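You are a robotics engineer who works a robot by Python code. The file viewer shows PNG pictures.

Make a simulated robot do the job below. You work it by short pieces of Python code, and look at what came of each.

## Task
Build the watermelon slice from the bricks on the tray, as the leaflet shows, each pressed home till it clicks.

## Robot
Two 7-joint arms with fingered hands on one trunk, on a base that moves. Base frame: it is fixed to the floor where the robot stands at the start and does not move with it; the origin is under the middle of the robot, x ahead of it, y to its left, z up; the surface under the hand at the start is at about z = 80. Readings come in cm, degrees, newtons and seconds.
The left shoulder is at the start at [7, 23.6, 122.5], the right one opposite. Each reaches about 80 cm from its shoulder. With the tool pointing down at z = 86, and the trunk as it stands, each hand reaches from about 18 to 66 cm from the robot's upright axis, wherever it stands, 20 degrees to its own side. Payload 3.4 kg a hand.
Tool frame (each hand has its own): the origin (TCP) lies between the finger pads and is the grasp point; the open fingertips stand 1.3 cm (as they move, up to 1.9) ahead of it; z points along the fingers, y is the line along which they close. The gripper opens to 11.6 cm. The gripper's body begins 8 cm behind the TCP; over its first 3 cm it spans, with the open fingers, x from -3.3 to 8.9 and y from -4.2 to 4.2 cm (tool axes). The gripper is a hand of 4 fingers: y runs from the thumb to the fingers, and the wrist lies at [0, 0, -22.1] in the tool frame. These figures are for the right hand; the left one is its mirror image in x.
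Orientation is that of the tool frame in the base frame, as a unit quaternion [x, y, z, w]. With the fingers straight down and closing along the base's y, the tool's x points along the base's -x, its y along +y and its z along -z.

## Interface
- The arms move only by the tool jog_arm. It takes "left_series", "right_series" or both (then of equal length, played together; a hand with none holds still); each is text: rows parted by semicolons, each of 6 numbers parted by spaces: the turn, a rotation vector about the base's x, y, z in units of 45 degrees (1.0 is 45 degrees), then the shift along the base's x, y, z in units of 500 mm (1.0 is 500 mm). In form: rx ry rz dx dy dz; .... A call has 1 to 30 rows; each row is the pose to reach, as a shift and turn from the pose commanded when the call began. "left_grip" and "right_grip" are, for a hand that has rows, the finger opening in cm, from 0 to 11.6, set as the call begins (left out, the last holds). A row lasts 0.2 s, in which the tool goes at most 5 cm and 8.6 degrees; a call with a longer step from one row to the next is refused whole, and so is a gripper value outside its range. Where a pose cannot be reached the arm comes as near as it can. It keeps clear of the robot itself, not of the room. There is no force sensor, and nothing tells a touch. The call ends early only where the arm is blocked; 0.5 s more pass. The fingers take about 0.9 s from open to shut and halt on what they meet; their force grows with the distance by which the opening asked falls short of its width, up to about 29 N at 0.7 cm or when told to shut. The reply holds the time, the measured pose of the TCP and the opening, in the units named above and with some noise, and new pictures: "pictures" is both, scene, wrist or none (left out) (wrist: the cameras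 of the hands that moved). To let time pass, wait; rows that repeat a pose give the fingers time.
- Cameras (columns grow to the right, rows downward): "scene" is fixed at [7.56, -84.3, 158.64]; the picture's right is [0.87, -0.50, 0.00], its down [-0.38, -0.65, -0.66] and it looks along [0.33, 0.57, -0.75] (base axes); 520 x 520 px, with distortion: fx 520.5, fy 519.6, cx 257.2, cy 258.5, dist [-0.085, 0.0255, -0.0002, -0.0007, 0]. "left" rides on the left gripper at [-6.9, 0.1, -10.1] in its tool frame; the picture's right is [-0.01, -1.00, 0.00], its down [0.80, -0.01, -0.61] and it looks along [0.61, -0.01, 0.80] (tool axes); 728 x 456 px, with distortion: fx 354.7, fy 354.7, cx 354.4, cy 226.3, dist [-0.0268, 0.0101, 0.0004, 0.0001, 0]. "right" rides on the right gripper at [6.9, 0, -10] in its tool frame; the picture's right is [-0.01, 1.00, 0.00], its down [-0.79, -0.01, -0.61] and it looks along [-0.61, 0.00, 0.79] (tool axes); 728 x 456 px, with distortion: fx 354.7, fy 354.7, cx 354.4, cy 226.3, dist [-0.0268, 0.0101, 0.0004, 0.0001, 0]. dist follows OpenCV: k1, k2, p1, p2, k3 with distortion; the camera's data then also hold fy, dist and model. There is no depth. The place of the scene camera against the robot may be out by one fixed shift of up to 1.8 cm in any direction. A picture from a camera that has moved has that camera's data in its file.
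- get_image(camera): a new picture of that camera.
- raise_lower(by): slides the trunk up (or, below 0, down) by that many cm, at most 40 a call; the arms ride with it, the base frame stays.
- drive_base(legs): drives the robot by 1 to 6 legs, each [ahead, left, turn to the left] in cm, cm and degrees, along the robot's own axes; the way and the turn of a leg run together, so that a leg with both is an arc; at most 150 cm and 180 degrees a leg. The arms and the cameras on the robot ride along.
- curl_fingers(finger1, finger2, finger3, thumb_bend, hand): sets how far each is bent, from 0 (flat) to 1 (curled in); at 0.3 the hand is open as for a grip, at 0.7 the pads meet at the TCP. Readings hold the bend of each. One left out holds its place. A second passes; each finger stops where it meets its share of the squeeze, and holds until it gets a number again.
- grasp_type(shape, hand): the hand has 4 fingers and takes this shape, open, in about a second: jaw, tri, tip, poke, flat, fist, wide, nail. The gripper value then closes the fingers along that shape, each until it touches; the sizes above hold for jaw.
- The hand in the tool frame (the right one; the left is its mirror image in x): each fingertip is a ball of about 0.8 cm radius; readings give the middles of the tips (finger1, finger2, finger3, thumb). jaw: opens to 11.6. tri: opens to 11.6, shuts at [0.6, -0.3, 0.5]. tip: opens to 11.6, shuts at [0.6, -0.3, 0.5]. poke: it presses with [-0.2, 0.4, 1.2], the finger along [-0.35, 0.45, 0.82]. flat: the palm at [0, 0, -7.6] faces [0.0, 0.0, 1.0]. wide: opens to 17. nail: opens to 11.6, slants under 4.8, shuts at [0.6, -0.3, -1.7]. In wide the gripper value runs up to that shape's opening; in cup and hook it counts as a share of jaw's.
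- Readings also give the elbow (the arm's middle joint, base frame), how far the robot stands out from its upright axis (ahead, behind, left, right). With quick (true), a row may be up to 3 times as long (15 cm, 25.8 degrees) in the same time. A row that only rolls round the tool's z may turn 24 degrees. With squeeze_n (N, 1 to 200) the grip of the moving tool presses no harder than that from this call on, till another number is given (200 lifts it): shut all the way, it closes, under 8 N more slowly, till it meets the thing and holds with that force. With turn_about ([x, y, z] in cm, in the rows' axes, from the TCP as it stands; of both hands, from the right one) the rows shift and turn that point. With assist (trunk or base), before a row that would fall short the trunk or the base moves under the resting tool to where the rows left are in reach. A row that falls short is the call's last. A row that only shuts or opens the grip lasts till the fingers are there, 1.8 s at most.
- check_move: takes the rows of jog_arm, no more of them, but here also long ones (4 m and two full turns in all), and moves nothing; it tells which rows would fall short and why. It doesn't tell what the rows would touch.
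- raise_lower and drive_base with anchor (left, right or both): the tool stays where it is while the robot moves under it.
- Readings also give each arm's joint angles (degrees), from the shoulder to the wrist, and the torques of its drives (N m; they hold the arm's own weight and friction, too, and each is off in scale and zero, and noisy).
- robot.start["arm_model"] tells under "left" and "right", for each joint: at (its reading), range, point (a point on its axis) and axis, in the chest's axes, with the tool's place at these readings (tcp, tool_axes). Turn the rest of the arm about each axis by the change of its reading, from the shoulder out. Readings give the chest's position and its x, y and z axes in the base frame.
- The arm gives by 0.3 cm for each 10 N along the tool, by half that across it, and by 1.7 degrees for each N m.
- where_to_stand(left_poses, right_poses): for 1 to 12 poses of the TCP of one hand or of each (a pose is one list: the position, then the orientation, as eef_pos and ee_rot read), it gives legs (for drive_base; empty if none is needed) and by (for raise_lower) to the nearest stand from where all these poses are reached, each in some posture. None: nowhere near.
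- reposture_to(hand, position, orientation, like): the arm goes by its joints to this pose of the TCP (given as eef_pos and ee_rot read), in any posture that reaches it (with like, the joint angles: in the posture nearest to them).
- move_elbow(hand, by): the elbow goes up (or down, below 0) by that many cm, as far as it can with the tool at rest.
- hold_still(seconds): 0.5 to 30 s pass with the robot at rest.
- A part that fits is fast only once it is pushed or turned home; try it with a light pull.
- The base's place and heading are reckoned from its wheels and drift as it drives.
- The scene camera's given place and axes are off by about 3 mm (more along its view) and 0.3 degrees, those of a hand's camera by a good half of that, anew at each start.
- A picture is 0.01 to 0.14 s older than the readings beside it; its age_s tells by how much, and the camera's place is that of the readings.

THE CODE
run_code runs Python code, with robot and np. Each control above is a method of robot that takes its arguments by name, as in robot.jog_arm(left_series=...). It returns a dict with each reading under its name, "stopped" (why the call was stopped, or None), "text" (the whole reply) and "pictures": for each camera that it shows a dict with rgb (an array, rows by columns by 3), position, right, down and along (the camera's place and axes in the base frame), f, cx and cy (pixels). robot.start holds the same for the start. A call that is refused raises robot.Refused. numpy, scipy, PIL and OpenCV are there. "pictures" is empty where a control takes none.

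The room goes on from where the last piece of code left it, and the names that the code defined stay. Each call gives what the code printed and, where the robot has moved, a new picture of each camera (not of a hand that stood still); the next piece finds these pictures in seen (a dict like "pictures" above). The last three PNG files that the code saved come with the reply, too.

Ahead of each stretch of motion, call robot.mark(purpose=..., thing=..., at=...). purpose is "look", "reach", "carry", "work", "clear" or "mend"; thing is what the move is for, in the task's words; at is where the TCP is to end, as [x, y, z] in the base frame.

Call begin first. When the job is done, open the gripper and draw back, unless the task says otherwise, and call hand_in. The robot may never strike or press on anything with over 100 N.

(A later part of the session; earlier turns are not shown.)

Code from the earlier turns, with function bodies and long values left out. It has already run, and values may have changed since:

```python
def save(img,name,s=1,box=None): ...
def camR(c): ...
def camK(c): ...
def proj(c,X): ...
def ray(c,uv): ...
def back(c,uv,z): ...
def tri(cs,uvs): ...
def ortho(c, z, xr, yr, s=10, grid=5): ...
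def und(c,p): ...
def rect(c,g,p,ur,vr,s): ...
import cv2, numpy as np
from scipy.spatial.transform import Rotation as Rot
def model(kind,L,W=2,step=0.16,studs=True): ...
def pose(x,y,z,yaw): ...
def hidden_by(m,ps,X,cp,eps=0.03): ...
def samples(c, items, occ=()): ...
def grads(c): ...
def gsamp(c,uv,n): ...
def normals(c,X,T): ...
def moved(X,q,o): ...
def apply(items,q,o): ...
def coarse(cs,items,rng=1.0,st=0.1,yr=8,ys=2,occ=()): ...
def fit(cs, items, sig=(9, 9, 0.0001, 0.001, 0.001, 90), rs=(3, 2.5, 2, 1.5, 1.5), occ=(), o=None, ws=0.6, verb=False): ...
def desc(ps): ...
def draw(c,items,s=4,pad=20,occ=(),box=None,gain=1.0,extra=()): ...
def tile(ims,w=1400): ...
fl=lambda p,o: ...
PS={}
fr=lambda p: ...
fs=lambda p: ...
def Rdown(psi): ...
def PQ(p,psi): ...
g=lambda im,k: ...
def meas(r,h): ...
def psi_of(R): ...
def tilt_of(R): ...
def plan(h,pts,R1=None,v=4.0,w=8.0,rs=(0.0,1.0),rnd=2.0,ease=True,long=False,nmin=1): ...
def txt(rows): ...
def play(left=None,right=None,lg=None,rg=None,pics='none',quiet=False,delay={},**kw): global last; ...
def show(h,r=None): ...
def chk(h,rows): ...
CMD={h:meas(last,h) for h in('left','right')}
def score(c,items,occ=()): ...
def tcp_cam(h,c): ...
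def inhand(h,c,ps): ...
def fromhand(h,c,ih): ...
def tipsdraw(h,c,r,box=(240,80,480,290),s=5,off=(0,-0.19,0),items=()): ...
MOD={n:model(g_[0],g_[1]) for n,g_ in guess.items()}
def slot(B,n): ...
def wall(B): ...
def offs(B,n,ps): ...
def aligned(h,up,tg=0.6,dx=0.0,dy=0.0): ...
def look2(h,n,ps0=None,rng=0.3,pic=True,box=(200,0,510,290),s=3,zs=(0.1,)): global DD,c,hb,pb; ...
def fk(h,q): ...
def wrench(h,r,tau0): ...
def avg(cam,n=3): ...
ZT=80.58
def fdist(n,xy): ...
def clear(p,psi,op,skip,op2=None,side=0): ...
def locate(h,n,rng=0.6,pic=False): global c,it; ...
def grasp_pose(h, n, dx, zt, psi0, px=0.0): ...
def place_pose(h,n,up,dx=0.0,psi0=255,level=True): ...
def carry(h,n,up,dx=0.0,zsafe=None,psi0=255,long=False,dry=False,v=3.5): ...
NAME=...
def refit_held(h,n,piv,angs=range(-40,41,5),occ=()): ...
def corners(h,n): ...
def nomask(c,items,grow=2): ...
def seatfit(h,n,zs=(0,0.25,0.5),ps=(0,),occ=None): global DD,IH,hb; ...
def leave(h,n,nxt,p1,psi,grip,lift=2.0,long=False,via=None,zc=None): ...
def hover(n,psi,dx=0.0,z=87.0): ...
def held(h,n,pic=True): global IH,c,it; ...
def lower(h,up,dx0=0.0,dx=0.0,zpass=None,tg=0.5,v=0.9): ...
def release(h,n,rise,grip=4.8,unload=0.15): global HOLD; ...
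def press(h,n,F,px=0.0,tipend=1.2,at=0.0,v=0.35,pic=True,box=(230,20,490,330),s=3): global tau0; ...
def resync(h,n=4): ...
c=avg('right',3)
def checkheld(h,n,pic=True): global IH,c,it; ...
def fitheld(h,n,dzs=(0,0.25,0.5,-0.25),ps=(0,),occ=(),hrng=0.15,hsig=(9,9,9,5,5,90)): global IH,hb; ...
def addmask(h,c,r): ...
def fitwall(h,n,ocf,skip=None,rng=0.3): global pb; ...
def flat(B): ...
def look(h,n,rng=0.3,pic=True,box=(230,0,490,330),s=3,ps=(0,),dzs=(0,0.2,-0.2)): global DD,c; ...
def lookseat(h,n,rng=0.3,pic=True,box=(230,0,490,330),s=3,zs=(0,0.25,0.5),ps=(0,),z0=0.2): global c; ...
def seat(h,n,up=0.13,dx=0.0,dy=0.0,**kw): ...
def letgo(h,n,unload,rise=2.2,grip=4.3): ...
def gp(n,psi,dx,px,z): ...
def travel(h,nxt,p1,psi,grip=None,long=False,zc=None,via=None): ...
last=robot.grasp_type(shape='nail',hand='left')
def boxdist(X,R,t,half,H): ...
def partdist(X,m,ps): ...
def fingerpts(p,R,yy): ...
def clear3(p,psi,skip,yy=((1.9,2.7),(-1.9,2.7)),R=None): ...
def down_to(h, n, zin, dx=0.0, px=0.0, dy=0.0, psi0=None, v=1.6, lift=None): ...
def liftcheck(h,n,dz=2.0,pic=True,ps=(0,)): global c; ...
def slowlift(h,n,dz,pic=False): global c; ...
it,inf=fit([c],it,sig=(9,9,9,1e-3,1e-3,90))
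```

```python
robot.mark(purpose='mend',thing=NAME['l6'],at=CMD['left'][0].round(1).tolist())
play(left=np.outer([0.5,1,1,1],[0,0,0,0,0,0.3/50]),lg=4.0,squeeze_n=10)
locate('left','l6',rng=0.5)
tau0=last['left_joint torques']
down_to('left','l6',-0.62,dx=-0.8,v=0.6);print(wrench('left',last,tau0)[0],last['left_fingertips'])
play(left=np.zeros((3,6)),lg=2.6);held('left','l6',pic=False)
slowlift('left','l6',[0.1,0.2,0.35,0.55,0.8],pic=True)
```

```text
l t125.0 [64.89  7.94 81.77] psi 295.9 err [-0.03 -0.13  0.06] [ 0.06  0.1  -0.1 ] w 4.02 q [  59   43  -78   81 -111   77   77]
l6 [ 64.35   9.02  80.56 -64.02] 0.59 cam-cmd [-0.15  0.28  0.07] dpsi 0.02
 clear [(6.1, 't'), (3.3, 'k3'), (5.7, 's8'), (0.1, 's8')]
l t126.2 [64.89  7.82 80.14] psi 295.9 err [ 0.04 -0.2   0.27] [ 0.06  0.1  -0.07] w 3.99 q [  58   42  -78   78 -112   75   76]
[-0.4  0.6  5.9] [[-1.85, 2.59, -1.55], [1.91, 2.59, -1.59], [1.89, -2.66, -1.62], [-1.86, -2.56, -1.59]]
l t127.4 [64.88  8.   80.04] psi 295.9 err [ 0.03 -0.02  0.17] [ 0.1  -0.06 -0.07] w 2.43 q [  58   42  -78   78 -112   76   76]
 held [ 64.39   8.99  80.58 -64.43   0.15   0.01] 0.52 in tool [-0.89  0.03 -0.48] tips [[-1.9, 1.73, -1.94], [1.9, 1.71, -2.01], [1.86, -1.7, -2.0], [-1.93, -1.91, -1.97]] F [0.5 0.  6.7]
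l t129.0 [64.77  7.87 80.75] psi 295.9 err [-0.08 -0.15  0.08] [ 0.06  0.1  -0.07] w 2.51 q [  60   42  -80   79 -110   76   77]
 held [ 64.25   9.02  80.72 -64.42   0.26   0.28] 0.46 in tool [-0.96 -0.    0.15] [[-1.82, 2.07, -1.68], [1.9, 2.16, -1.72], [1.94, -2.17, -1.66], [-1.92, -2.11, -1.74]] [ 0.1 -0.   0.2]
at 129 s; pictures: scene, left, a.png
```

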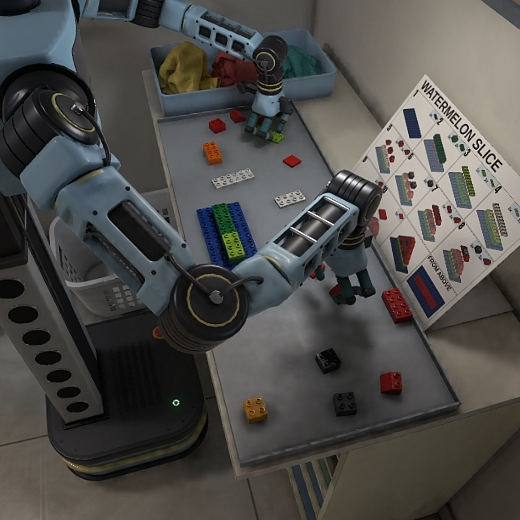

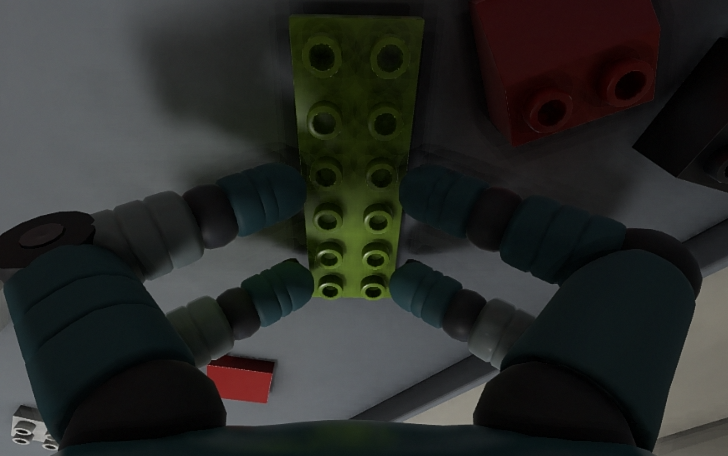

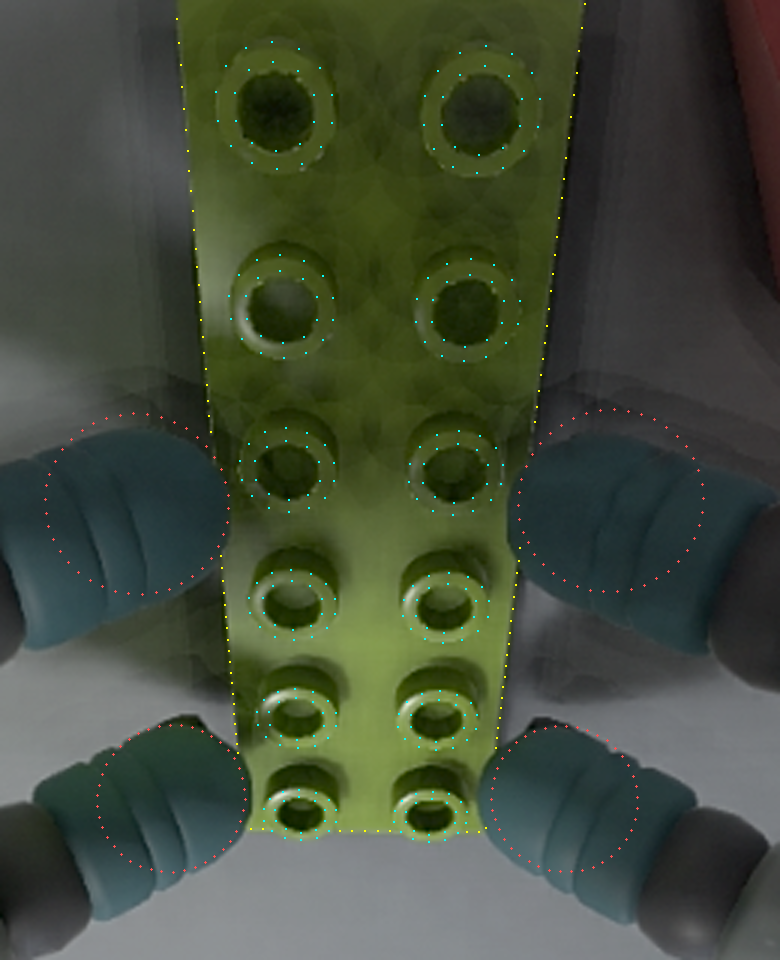

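```python
locate('left','l6',rng=0.3);print(inhand('left',c,PS['l6'])[1]);y=desc(PS['l6'])[3]%360
tgt=PS['l6'][1]-Rdown(y)@[0,0,-0.2];print(clear3(tgt,y,'l6',yy=((1.9,2.1),(-1.9,2.1))),clear3(tgt,y,'l6',yy=((1.9,1.65),(-1.9,1.65))))
```

```text
l6 [ 64.29   8.96  80.64 -64.5 ] 0.52 cam-cmd [-0.18  0.14  0.19] dpsi 0.14
[-0.88716931 -0.00380989  0.22721801]
[(6.5, 's8'), (3.1, 's8'), (4.9, 's8'), (-0.2, 's8')] [(6.1, 's8'), (3.2, 's8'), (4.5, 's8'), (-0.0, 's8')]
at 129 s; pictures: none, as the robot has not moved
```

```python
pt,Rt=tcp_cam('left',c);tgt=PS['l6'][1]-Rdown(y)@[-0.03,0,-0.2];pc=CMD['left'][0]+tgt-pt
robot.mark(purpose='mend',thing=NAME['l6'],at=tgt.round(1).tolist())
play(left=plan('left',[pc+[0,0,0.4],pc],v=0.35,rnd=0.2,ease=False))
locate('left','l6',rng=0.2);print(inhand('left',c,PS['l6'])[1],wrench('left',last,tau0)[0],last['left_fingertips'])
```

```text
l t130.2 [64.47  8.8  80.21] psi 295.9 err [-0.01  0.01 -0.04] [ 0.16  0.04 -0.07] w 2.53 q [  59   44  -80   80 -111   75   77]
l6 [ 64.35   9.1   80.61 -64.47] 0.54 cam-cmd [-0.13  0.4   0.1 ] dpsi 0.16
[ 0.08264208  0.03709086 -0.26422273] [-0.1  0.2  2.2] [[-1.82, 2.07, -1.68], [1.9, 2.16, -1.72], [1.94, -2.17, -1.66], [-1.92, -2.11, -1.74]]
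at 130 s; pictures: scene, left
```

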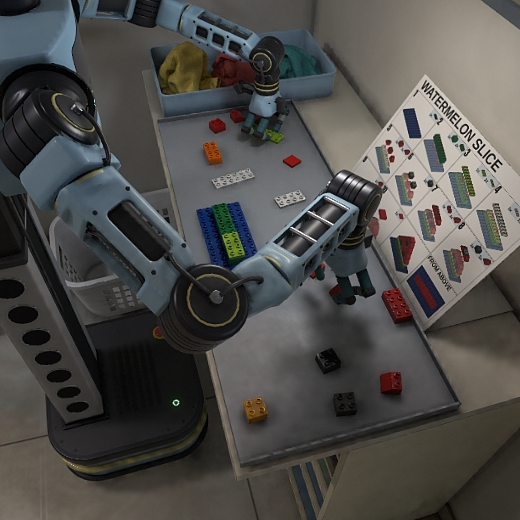

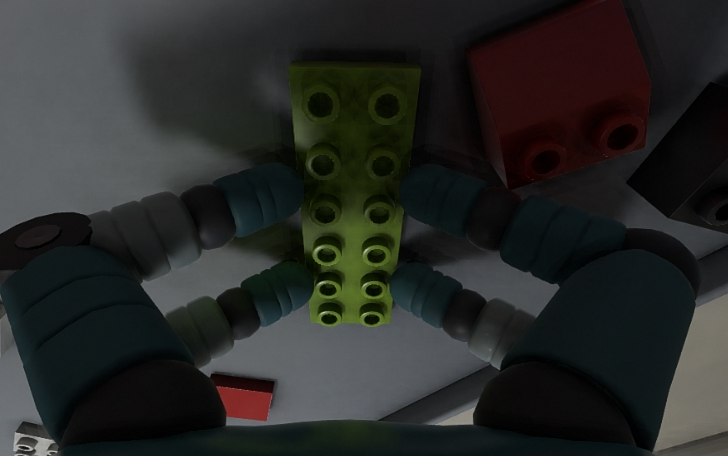

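```python
tau0=last['left_joint torques']
play(left=np.outer(np.ones(9),[0,0,0,0,0,0.08/50]),lg=0,squeeze_n=3.5);held('left','l6',pic=False)
save(tipsdraw('left',c,last,box=(260,130,450,340),s=5,off=(0,0,0),items=it),'a.png')
```

```text
l t132.6 [64.34  8.76 80.32] psi 295.9 err [-0.14 -0.03 -0.01] [ 0.16  0.04 -0.07] w 0.95 q [  59   44  -80   80 -111   75   77]
 held [ 64.43   8.99  80.52 -65.35   0.16   0.43] 0.5 in tool [ 0.09 -0.02 -0.18] tips [[-1.91, 1.06, -1.94], [1.9, 1.01, -1.91], [1.91, -1.14, -1.93], [-1.86, -1.07, -1.93]] F [-0.4  0.9  0.1]
at 133 s; pictures: scene, left, a.png
```

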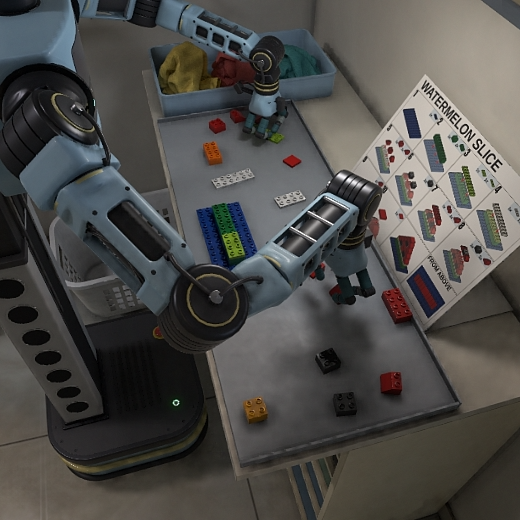

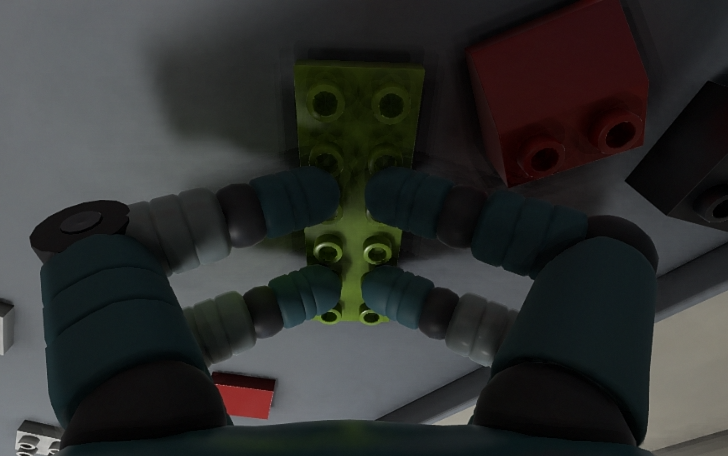

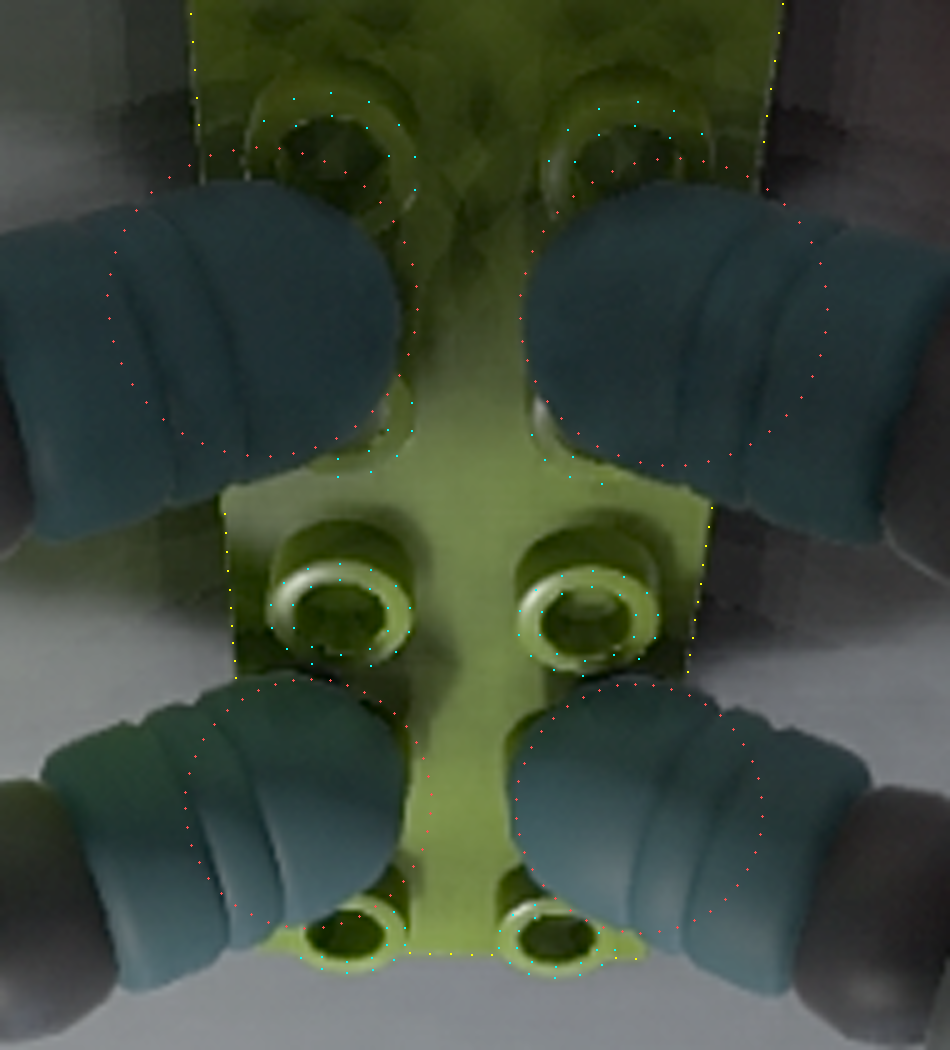

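```python
robot.mark(purpose='mend',thing=NAME['l6'],at=(CMD['left'][0]+[0,0,0.9]).round(1).tolist())
play(left=np.outer([0.6,1],[0,0,0,0,0,0.9/50]),quiet=True)
play(left=np.zeros((1,6)),lg=3.6,squeeze_n=10);print(last['left_fingertips'])
locate('left','l6',rng=0.4);print(inhand('left',c,PS['l6'])[1])
tau0=last['left_joint torques']
down_to('left','l6',-0.42,dx=-0.4,v=0.4)
locate('left','l6',rng=0.2);print(inhand('left',c,PS['l6'])[1],wrench('left',last,tau0)[0],last['left_fingertips'])
```

```text
l t134.8 [64.62  8.71 81.19] psi 295.9 err [ 0.14 -0.08 -0.04] [ 0.06  0.1  -0.07] w 3.66 q [  59   44  -80   82 -110   76   77]
[[-1.93, 2.71, -1.69], [1.95, 2.56, -1.7], [1.88, -2.51, -1.67], [-1.91, -2.65, -1.58]]
l6 [ 64.81   9.15  80.47 -60.54] 0.11 cam-cmd [-0.11  0.26 -0.  ] dpsi 0.07
[ 0.10989357 -0.43867476  0.74976335]
 clear [(6.2, 't'), (2.6, 'k3'), (5.3, 's8'), (-0.4, 's8')]
l t136.2 [65.18  8.66 80.18] psi 299.2 err [0.06 0.12 0.12] [ 0.31  0.08 -0.22] w 3.71 q [  59   42  -79   78 -111   75   79]
l6 [ 65.01   9.26  80.5  -60.46] 0.11 cam-cmd [0.08 0.42 0.21] dpsi -0.24
[-0.35461786  0.02144846 -0.23115032] [2.7 1.5 1.8] [[-1.93, 2.71, -1.69], [1.9, 2.53, -1.6], [1.9, -2.58, -1.64], [-1.98, -2.59, -1.69]]
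at 136 s; pictures: scene, left
```

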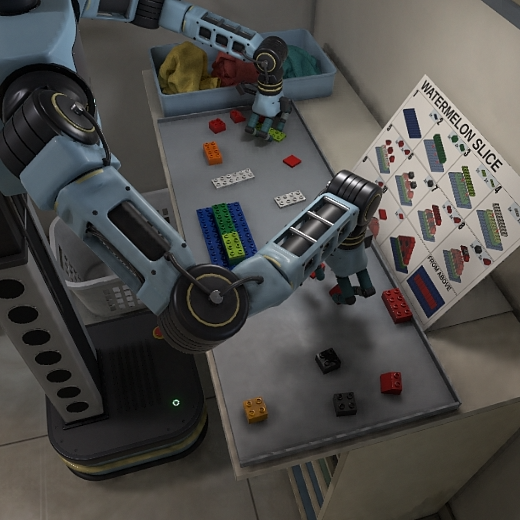

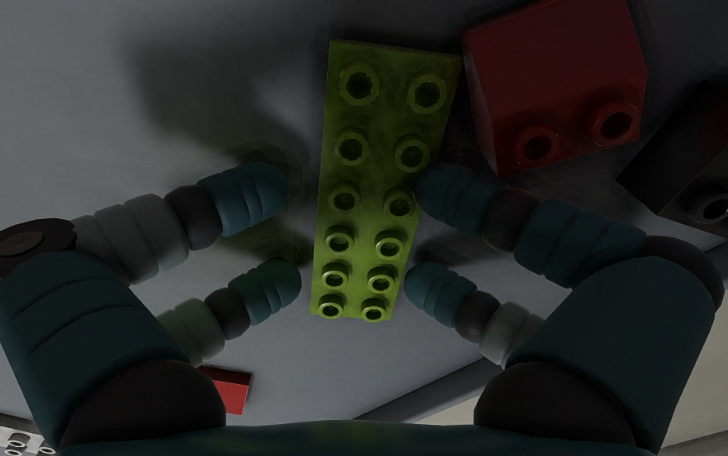

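```python
play(left=np.outer([0.4,0.8,1],[0,0,0,0,0,1.3/50]))
def locate(h,n,rng=0.6,pic=False,need=0.4):
    global c,it
    c=avg(h,3);addmask(h,c,last);best=None
    for r_,yr in((rng,4),(1.5,20)):
        b=coarse([c],[(MOD[n],(PS[n][0],np.r_[PS[n][1][:2],ZT]))],rng=r_,yr=yr,ys=1 if yr<5 else 2)
        for dz in(0,0.2,-0.2):
            b2=coarse([c],apply(b,np.r_[0,0,dz,0,0,0],b[0][1][1]),rng=0.25,st=0.05,yr=1,ys=1);b2,inf=fit([c],b2,sig=(9,9,9,1e-3,1e-3,90))
            if best is None or inf['good']>best[1]['good']: best=(b2,inf)
        if best[1]['good']>=need: break
    it,inf=best
    pt,Rt=tcp_cam(h,c);print(n,desc(it[0][1])[:4],inf['good'],'in tool',inhand(h,c,it[0][1])[1].round(2),'cam-cmd',(pt-CMD[h][0]).round(2))
    if pic or inf['good']<need: save(draw(c,it,s=3,gain=1.6,pad=30),'a.png')
    assert inf['good']>=need,'bad fit'
    PS[n]=it[0][1]
PS['l6']=pose(65.3,9.2,ZT,-68)
locate('left','l6',rng=1.0)
it8=coarse([c],[(MOD['s8'],PS['s8'])],rng=0.5,yr=6,ys=2);it8,inf=fit([c],it8);print(desc(it8[0][1]),inf['good']);PS['s8']=it8[0][1]
y=desc(PS['l6'])[3]%360
for dx in(0,-0.8,-1.6):
    tgt=PS['l6'][1]-Rdown(y)@[dx,0,-0.1];print(dx,clear3(tgt,y,'l6',yy=((1.9,2.1),(-1.9,2.1))),clear3(tgt,y,'l6',yy=((1.9,1.1),(-1.9,1.1))))
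save(draw(c,it+it8,s=2.5,box=(230,0,728,340),gain=1.7),'a.png')
```

```text
l t137.1 [65.11  8.48 81.47] psi 299.2 err [-0.01 -0.06  0.11] [ 0.21  0.14 -0.16] w 3.72 q [  60   43  -79   80 -110   76   79]
l6 [ 65.33   9.43  80.49 -67.46] 0.59 in tool [-0.31 -0.49  0.9 ] cam-cmd [-0.06  0.38  0.03]
[ 66.82  15.06  80.58 138.82  -0.    -0.  ] 0.51
0 [(5.8, 's8'), (3.1, 'k3'), (3.9, 's8'), (-0.3, 's8')] [(5.1, 's8'), (3.2, 'k3'), (3.0, 's8'), (-0.2, 's8')]
-0.8 [(6.3, 's8'), (3.8, 'k3'), (4.2, 's8'), (0.5, 's8')] [(5.7, 's8'), (3.9, 'k3'), (3.3, 's8'), (0.5, 's8')]
-1.6 [(6.0, 't'), (4.5, 'k3'), (4.6, 's8'), (1.3, 's8')] [(6.2, 't'), (4.6, 'k3'), (3.7, 's8'), (1.3, 's8')]
at 137 s; pictures: scene, left, a.png
```

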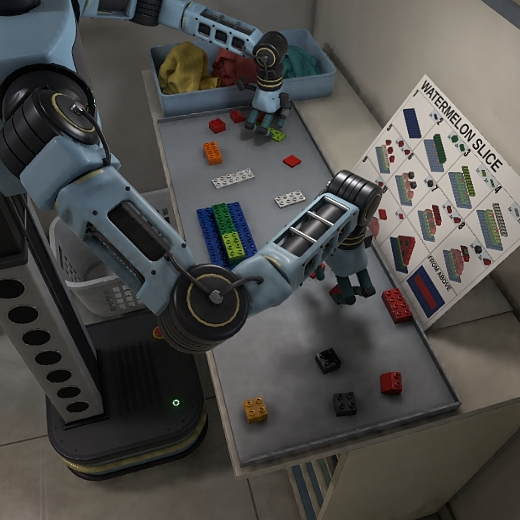

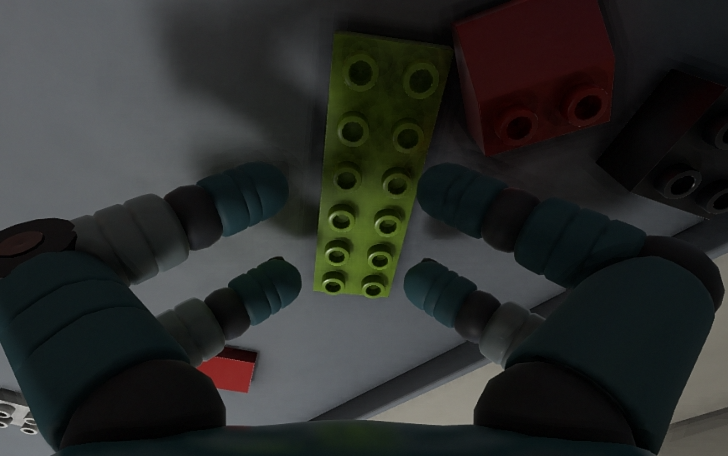

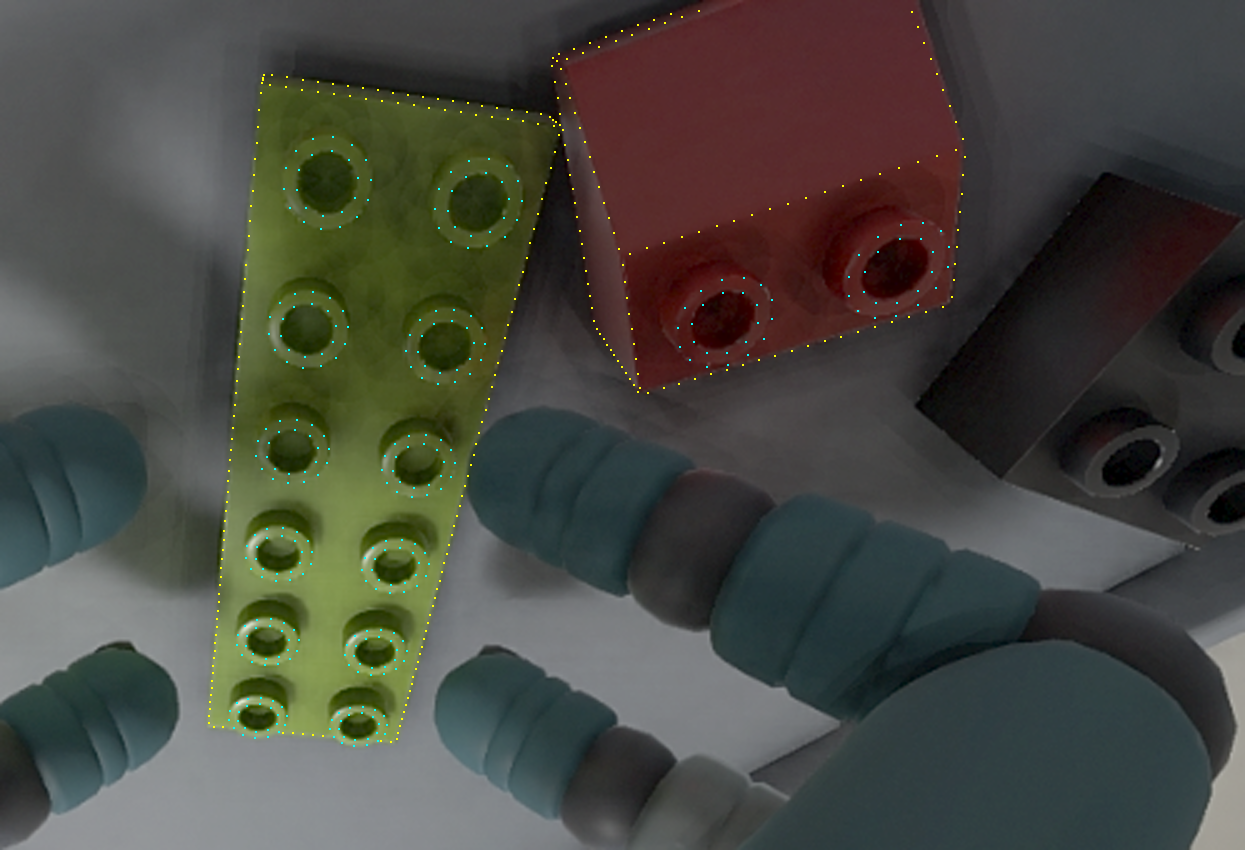

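```python
tau0=last['left_joint torques']
pt,Rt=tcp_cam('left',c);tgt=PS['l6'][1]-Rdown(y)@[-0.8,0,-0.45];pc=CMD['left'][0]+tgt-pt
Rc=Rot.from_euler('z',y-psi_of(Rt),degrees=True).as_matrix()@CMD['left'][1]
robot.mark(purpose='mend',thing=NAME['l6'],at=tgt.round(1).tolist())
play(left=plan('left',[pc+[0,0,1.35],pc],Rc,v=0.4,rs=(0,0.35),rnd=0.3,ease=False))
locate('left','l6',rng=0.3);print(wrench('left',last,tau0)[0],last['left_fingertips'])
play(left=np.zeros((2,6)),lg=2.8,squeeze_n=10);held('left','l6',pic=False)
slowlift('left','l6',[0.1,0.25,0.45,0.7],pic=True)
```

```text
l t138.3 [65.62  8.3  80.12] psi 292.6 err [-0.07 -0.02  0.11] [ 0.25  0.38 -0.07] w 3.72 q [  59   41  -80   76 -110   75   71]
l6 [ 65.25   9.28  80.49 -67.5 ] 0.57 in tool [-0.78 -0.04 -0.46] cam-cmd [-0.18  0.23  0.02]
[-0.1  0.2  2.8] [[-1.93, 2.71, -1.69], [1.9, 2.53, -1.6], [1.9, -2.58, -1.64], [-1.95, -2.68, -1.62]]
l t139.3 [65.63  8.33 80.11] psi 292.7 err [-0.06  0.01  0.1 ] [0.29 0.22 0.09] w 2.82 q [  59   41  -80   76 -110   75   71]
 held [ 65.23   9.28  80.48 -68.08   0.08  -0.07] 0.54 in tool [-0.75 -0.   -0.47] tips [[-1.95, 2.22, -1.77], [1.81, 2.2, -1.82], [1.97, -2.23, -1.77], [-1.96, -2.17, -1.84]] F [-1.5  1.1  3.7]
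l t140.5 [65.64  8.35 80.78] psi 292.7 err [-0.05  0.03  0.07] [0.29 0.22 0.09] w 2.83 q [  60   42  -80   77 -110   76   72]
 held [ 65.11   9.39  80.67 -68.13   0.24  -0.12] 0.45 in tool [-0.83  0.02  0.13] [[-1.85, 2.22, -1.73], [1.89, 2.17, -1.67], [1.91, -2.09, -1.74], [-1.91, -2.21, -1.65]] [-0.5  0.1  0.5]
at 140 s; pictures: scene, left, a.png
```

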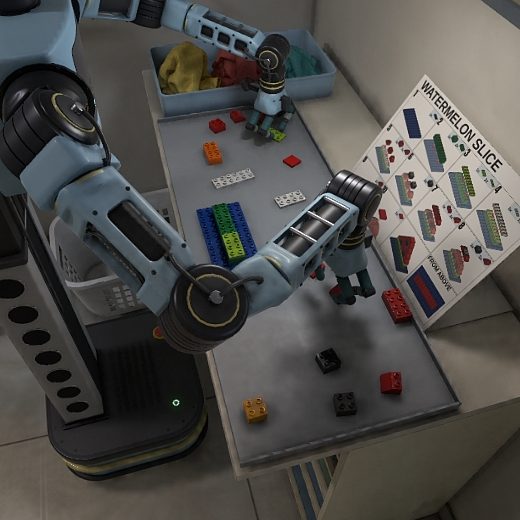

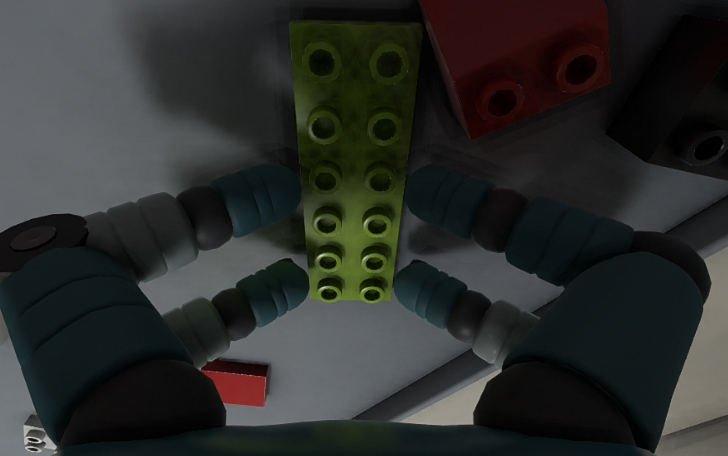

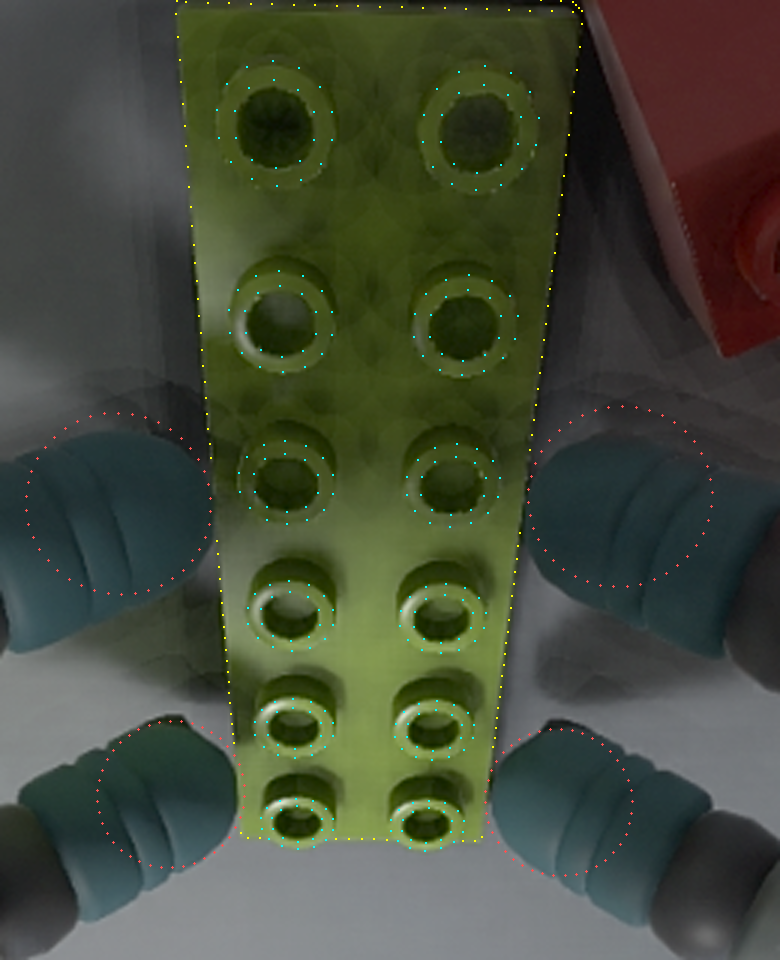

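```python
import inspect
print(last['text'][:3000])
r=robot.get_image(camera='scene'); from PIL import Image
im=r['pictures']['scene']['rgb']; Image.fromarray(im).resize((1040,1040),Image.LANCZOS).save('s.png')
c=avg('left',3); Image.fromarray(np.clip(c['rgb'],0,255).astype(np.uint8)).resize((1456,912),Image.LANCZOS).save('l.png')
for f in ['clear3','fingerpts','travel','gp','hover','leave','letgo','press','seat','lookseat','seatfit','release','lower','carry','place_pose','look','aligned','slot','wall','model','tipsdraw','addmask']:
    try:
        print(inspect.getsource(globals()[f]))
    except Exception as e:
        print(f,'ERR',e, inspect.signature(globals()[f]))
```

```text
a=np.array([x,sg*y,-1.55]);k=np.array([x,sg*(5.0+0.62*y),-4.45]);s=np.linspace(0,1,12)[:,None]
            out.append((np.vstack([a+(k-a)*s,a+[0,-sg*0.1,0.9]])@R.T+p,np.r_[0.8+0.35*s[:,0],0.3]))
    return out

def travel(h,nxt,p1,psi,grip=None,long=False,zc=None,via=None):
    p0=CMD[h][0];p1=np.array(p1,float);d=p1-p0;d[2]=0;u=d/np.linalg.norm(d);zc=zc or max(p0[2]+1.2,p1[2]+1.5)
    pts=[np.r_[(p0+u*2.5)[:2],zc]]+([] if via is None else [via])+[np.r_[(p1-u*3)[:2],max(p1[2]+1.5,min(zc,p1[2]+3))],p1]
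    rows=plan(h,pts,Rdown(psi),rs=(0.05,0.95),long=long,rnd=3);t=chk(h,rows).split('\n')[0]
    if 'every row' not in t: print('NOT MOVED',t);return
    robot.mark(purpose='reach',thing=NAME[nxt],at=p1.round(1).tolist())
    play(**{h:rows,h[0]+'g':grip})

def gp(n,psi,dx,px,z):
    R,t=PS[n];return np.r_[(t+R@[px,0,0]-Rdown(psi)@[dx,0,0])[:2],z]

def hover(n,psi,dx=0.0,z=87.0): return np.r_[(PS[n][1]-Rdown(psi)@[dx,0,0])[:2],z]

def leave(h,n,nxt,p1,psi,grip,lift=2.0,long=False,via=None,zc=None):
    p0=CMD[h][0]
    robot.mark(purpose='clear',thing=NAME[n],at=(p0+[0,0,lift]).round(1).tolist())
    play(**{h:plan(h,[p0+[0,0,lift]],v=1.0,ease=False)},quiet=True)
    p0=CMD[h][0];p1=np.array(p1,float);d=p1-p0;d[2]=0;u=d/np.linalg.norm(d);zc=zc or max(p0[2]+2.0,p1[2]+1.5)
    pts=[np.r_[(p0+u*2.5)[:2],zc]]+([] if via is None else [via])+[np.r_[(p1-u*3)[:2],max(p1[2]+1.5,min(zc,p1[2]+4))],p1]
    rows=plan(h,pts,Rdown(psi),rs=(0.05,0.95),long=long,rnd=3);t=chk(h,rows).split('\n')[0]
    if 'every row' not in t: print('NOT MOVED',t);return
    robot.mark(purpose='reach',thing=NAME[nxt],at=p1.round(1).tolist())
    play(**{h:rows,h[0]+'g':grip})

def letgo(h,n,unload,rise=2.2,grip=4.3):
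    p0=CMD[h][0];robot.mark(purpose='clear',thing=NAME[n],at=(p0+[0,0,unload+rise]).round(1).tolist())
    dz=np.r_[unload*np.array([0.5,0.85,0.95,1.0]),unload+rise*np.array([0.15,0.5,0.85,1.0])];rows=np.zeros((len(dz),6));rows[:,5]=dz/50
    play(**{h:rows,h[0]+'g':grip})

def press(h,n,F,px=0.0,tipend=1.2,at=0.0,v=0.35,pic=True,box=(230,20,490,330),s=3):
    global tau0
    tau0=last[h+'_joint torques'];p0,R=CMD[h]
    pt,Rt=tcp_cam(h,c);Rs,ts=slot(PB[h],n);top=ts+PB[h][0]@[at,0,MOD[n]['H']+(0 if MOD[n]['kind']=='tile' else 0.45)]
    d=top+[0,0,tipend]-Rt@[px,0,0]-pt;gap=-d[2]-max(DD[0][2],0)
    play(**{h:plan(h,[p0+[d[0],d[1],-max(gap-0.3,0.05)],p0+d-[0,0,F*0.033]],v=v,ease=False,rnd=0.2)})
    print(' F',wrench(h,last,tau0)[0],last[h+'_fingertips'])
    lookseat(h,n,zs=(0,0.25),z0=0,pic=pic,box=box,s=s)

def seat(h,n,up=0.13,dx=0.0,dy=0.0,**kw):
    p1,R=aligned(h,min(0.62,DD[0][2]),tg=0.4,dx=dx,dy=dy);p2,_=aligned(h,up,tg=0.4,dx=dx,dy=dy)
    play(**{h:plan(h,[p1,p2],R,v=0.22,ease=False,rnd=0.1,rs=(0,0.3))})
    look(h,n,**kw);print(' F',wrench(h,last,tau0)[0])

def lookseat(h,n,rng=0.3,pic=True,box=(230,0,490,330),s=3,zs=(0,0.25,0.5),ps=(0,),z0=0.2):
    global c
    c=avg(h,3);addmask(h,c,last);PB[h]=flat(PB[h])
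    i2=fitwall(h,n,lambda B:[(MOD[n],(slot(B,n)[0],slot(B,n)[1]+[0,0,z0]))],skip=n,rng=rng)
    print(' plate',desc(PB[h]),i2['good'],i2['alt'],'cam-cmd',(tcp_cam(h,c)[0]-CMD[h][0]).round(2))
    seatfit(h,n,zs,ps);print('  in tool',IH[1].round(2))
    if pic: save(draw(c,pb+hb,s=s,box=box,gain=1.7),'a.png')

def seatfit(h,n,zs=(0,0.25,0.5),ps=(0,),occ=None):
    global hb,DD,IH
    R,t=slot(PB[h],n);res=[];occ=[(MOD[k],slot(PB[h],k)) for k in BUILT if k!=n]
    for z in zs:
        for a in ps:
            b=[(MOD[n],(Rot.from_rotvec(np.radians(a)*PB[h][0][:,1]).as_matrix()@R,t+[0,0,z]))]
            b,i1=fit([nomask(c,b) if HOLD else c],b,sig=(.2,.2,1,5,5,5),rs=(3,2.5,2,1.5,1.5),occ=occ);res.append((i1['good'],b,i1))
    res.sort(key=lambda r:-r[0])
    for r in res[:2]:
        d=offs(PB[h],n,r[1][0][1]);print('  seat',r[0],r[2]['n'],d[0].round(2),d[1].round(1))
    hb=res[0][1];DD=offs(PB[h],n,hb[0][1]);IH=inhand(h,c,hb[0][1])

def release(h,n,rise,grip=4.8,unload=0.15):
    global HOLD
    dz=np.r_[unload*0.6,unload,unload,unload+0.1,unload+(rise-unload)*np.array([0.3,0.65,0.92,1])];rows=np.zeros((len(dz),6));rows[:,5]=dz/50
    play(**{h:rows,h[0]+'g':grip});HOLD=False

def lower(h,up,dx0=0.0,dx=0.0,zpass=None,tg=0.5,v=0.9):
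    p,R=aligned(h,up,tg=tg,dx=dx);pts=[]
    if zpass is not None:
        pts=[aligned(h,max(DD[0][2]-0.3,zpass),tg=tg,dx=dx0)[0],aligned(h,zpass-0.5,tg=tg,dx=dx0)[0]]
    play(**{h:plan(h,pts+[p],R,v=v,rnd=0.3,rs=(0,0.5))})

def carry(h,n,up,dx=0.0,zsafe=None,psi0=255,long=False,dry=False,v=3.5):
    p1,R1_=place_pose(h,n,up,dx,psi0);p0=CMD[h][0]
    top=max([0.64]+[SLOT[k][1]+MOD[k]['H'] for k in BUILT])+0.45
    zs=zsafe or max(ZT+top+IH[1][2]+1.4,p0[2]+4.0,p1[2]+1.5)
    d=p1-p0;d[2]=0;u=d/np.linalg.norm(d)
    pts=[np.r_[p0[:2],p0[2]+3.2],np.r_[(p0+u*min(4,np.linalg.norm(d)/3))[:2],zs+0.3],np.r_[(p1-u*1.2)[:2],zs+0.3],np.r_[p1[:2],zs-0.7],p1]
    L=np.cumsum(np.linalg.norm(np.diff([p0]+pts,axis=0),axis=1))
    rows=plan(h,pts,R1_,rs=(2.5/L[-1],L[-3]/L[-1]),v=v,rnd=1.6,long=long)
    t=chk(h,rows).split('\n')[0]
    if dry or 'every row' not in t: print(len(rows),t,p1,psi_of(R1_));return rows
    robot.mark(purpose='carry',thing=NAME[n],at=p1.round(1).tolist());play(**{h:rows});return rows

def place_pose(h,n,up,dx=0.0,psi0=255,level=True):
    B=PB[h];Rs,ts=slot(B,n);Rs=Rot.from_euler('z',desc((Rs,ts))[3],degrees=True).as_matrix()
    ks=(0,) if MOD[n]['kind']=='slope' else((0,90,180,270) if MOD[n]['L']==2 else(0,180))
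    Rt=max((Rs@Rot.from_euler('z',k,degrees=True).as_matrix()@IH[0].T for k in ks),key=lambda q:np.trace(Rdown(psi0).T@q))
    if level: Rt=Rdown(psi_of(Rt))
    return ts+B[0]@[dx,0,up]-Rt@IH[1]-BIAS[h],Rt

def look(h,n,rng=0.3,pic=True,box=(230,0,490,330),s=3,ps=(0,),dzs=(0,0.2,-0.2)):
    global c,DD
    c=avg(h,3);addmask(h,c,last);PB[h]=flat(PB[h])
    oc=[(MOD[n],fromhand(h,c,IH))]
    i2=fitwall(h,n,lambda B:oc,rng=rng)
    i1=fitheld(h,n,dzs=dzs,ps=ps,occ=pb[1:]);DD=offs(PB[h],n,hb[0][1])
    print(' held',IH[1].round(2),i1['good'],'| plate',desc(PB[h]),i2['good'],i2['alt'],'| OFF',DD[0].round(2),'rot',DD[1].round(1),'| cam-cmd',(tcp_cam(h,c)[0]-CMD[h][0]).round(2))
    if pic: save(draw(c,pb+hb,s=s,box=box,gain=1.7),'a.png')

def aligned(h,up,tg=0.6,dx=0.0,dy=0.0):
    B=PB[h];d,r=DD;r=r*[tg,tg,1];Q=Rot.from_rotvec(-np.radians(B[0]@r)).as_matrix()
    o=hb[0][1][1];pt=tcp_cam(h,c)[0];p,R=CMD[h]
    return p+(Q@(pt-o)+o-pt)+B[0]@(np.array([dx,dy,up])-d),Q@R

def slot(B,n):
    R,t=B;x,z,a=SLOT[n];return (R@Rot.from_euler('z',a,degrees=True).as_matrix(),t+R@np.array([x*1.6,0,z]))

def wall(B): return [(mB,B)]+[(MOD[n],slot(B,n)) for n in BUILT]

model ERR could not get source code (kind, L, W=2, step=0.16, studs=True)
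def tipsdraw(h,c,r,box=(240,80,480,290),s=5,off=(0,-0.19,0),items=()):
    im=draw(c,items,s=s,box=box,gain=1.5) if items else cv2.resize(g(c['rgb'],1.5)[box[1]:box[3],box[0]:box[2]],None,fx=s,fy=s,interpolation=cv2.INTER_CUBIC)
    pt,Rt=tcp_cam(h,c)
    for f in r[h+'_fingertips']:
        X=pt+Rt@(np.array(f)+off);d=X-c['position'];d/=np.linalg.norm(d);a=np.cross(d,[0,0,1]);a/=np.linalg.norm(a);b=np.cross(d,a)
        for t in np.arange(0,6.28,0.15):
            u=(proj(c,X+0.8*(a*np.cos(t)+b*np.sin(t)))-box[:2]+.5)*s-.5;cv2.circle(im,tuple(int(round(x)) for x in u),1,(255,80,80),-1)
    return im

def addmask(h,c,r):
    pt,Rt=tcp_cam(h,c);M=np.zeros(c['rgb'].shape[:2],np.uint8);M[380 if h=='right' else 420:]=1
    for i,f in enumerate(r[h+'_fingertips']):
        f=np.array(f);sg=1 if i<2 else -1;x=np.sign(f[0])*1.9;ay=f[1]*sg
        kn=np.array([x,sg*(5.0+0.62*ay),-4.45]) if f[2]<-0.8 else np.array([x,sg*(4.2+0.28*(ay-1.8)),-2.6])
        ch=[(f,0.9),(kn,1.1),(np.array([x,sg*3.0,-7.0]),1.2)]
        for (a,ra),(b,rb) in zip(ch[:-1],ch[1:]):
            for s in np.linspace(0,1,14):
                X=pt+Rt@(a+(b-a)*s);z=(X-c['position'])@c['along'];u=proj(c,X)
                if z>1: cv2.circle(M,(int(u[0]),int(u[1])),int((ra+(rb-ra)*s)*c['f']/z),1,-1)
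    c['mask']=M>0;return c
at 140 s; pictures: s.png, l.png
```

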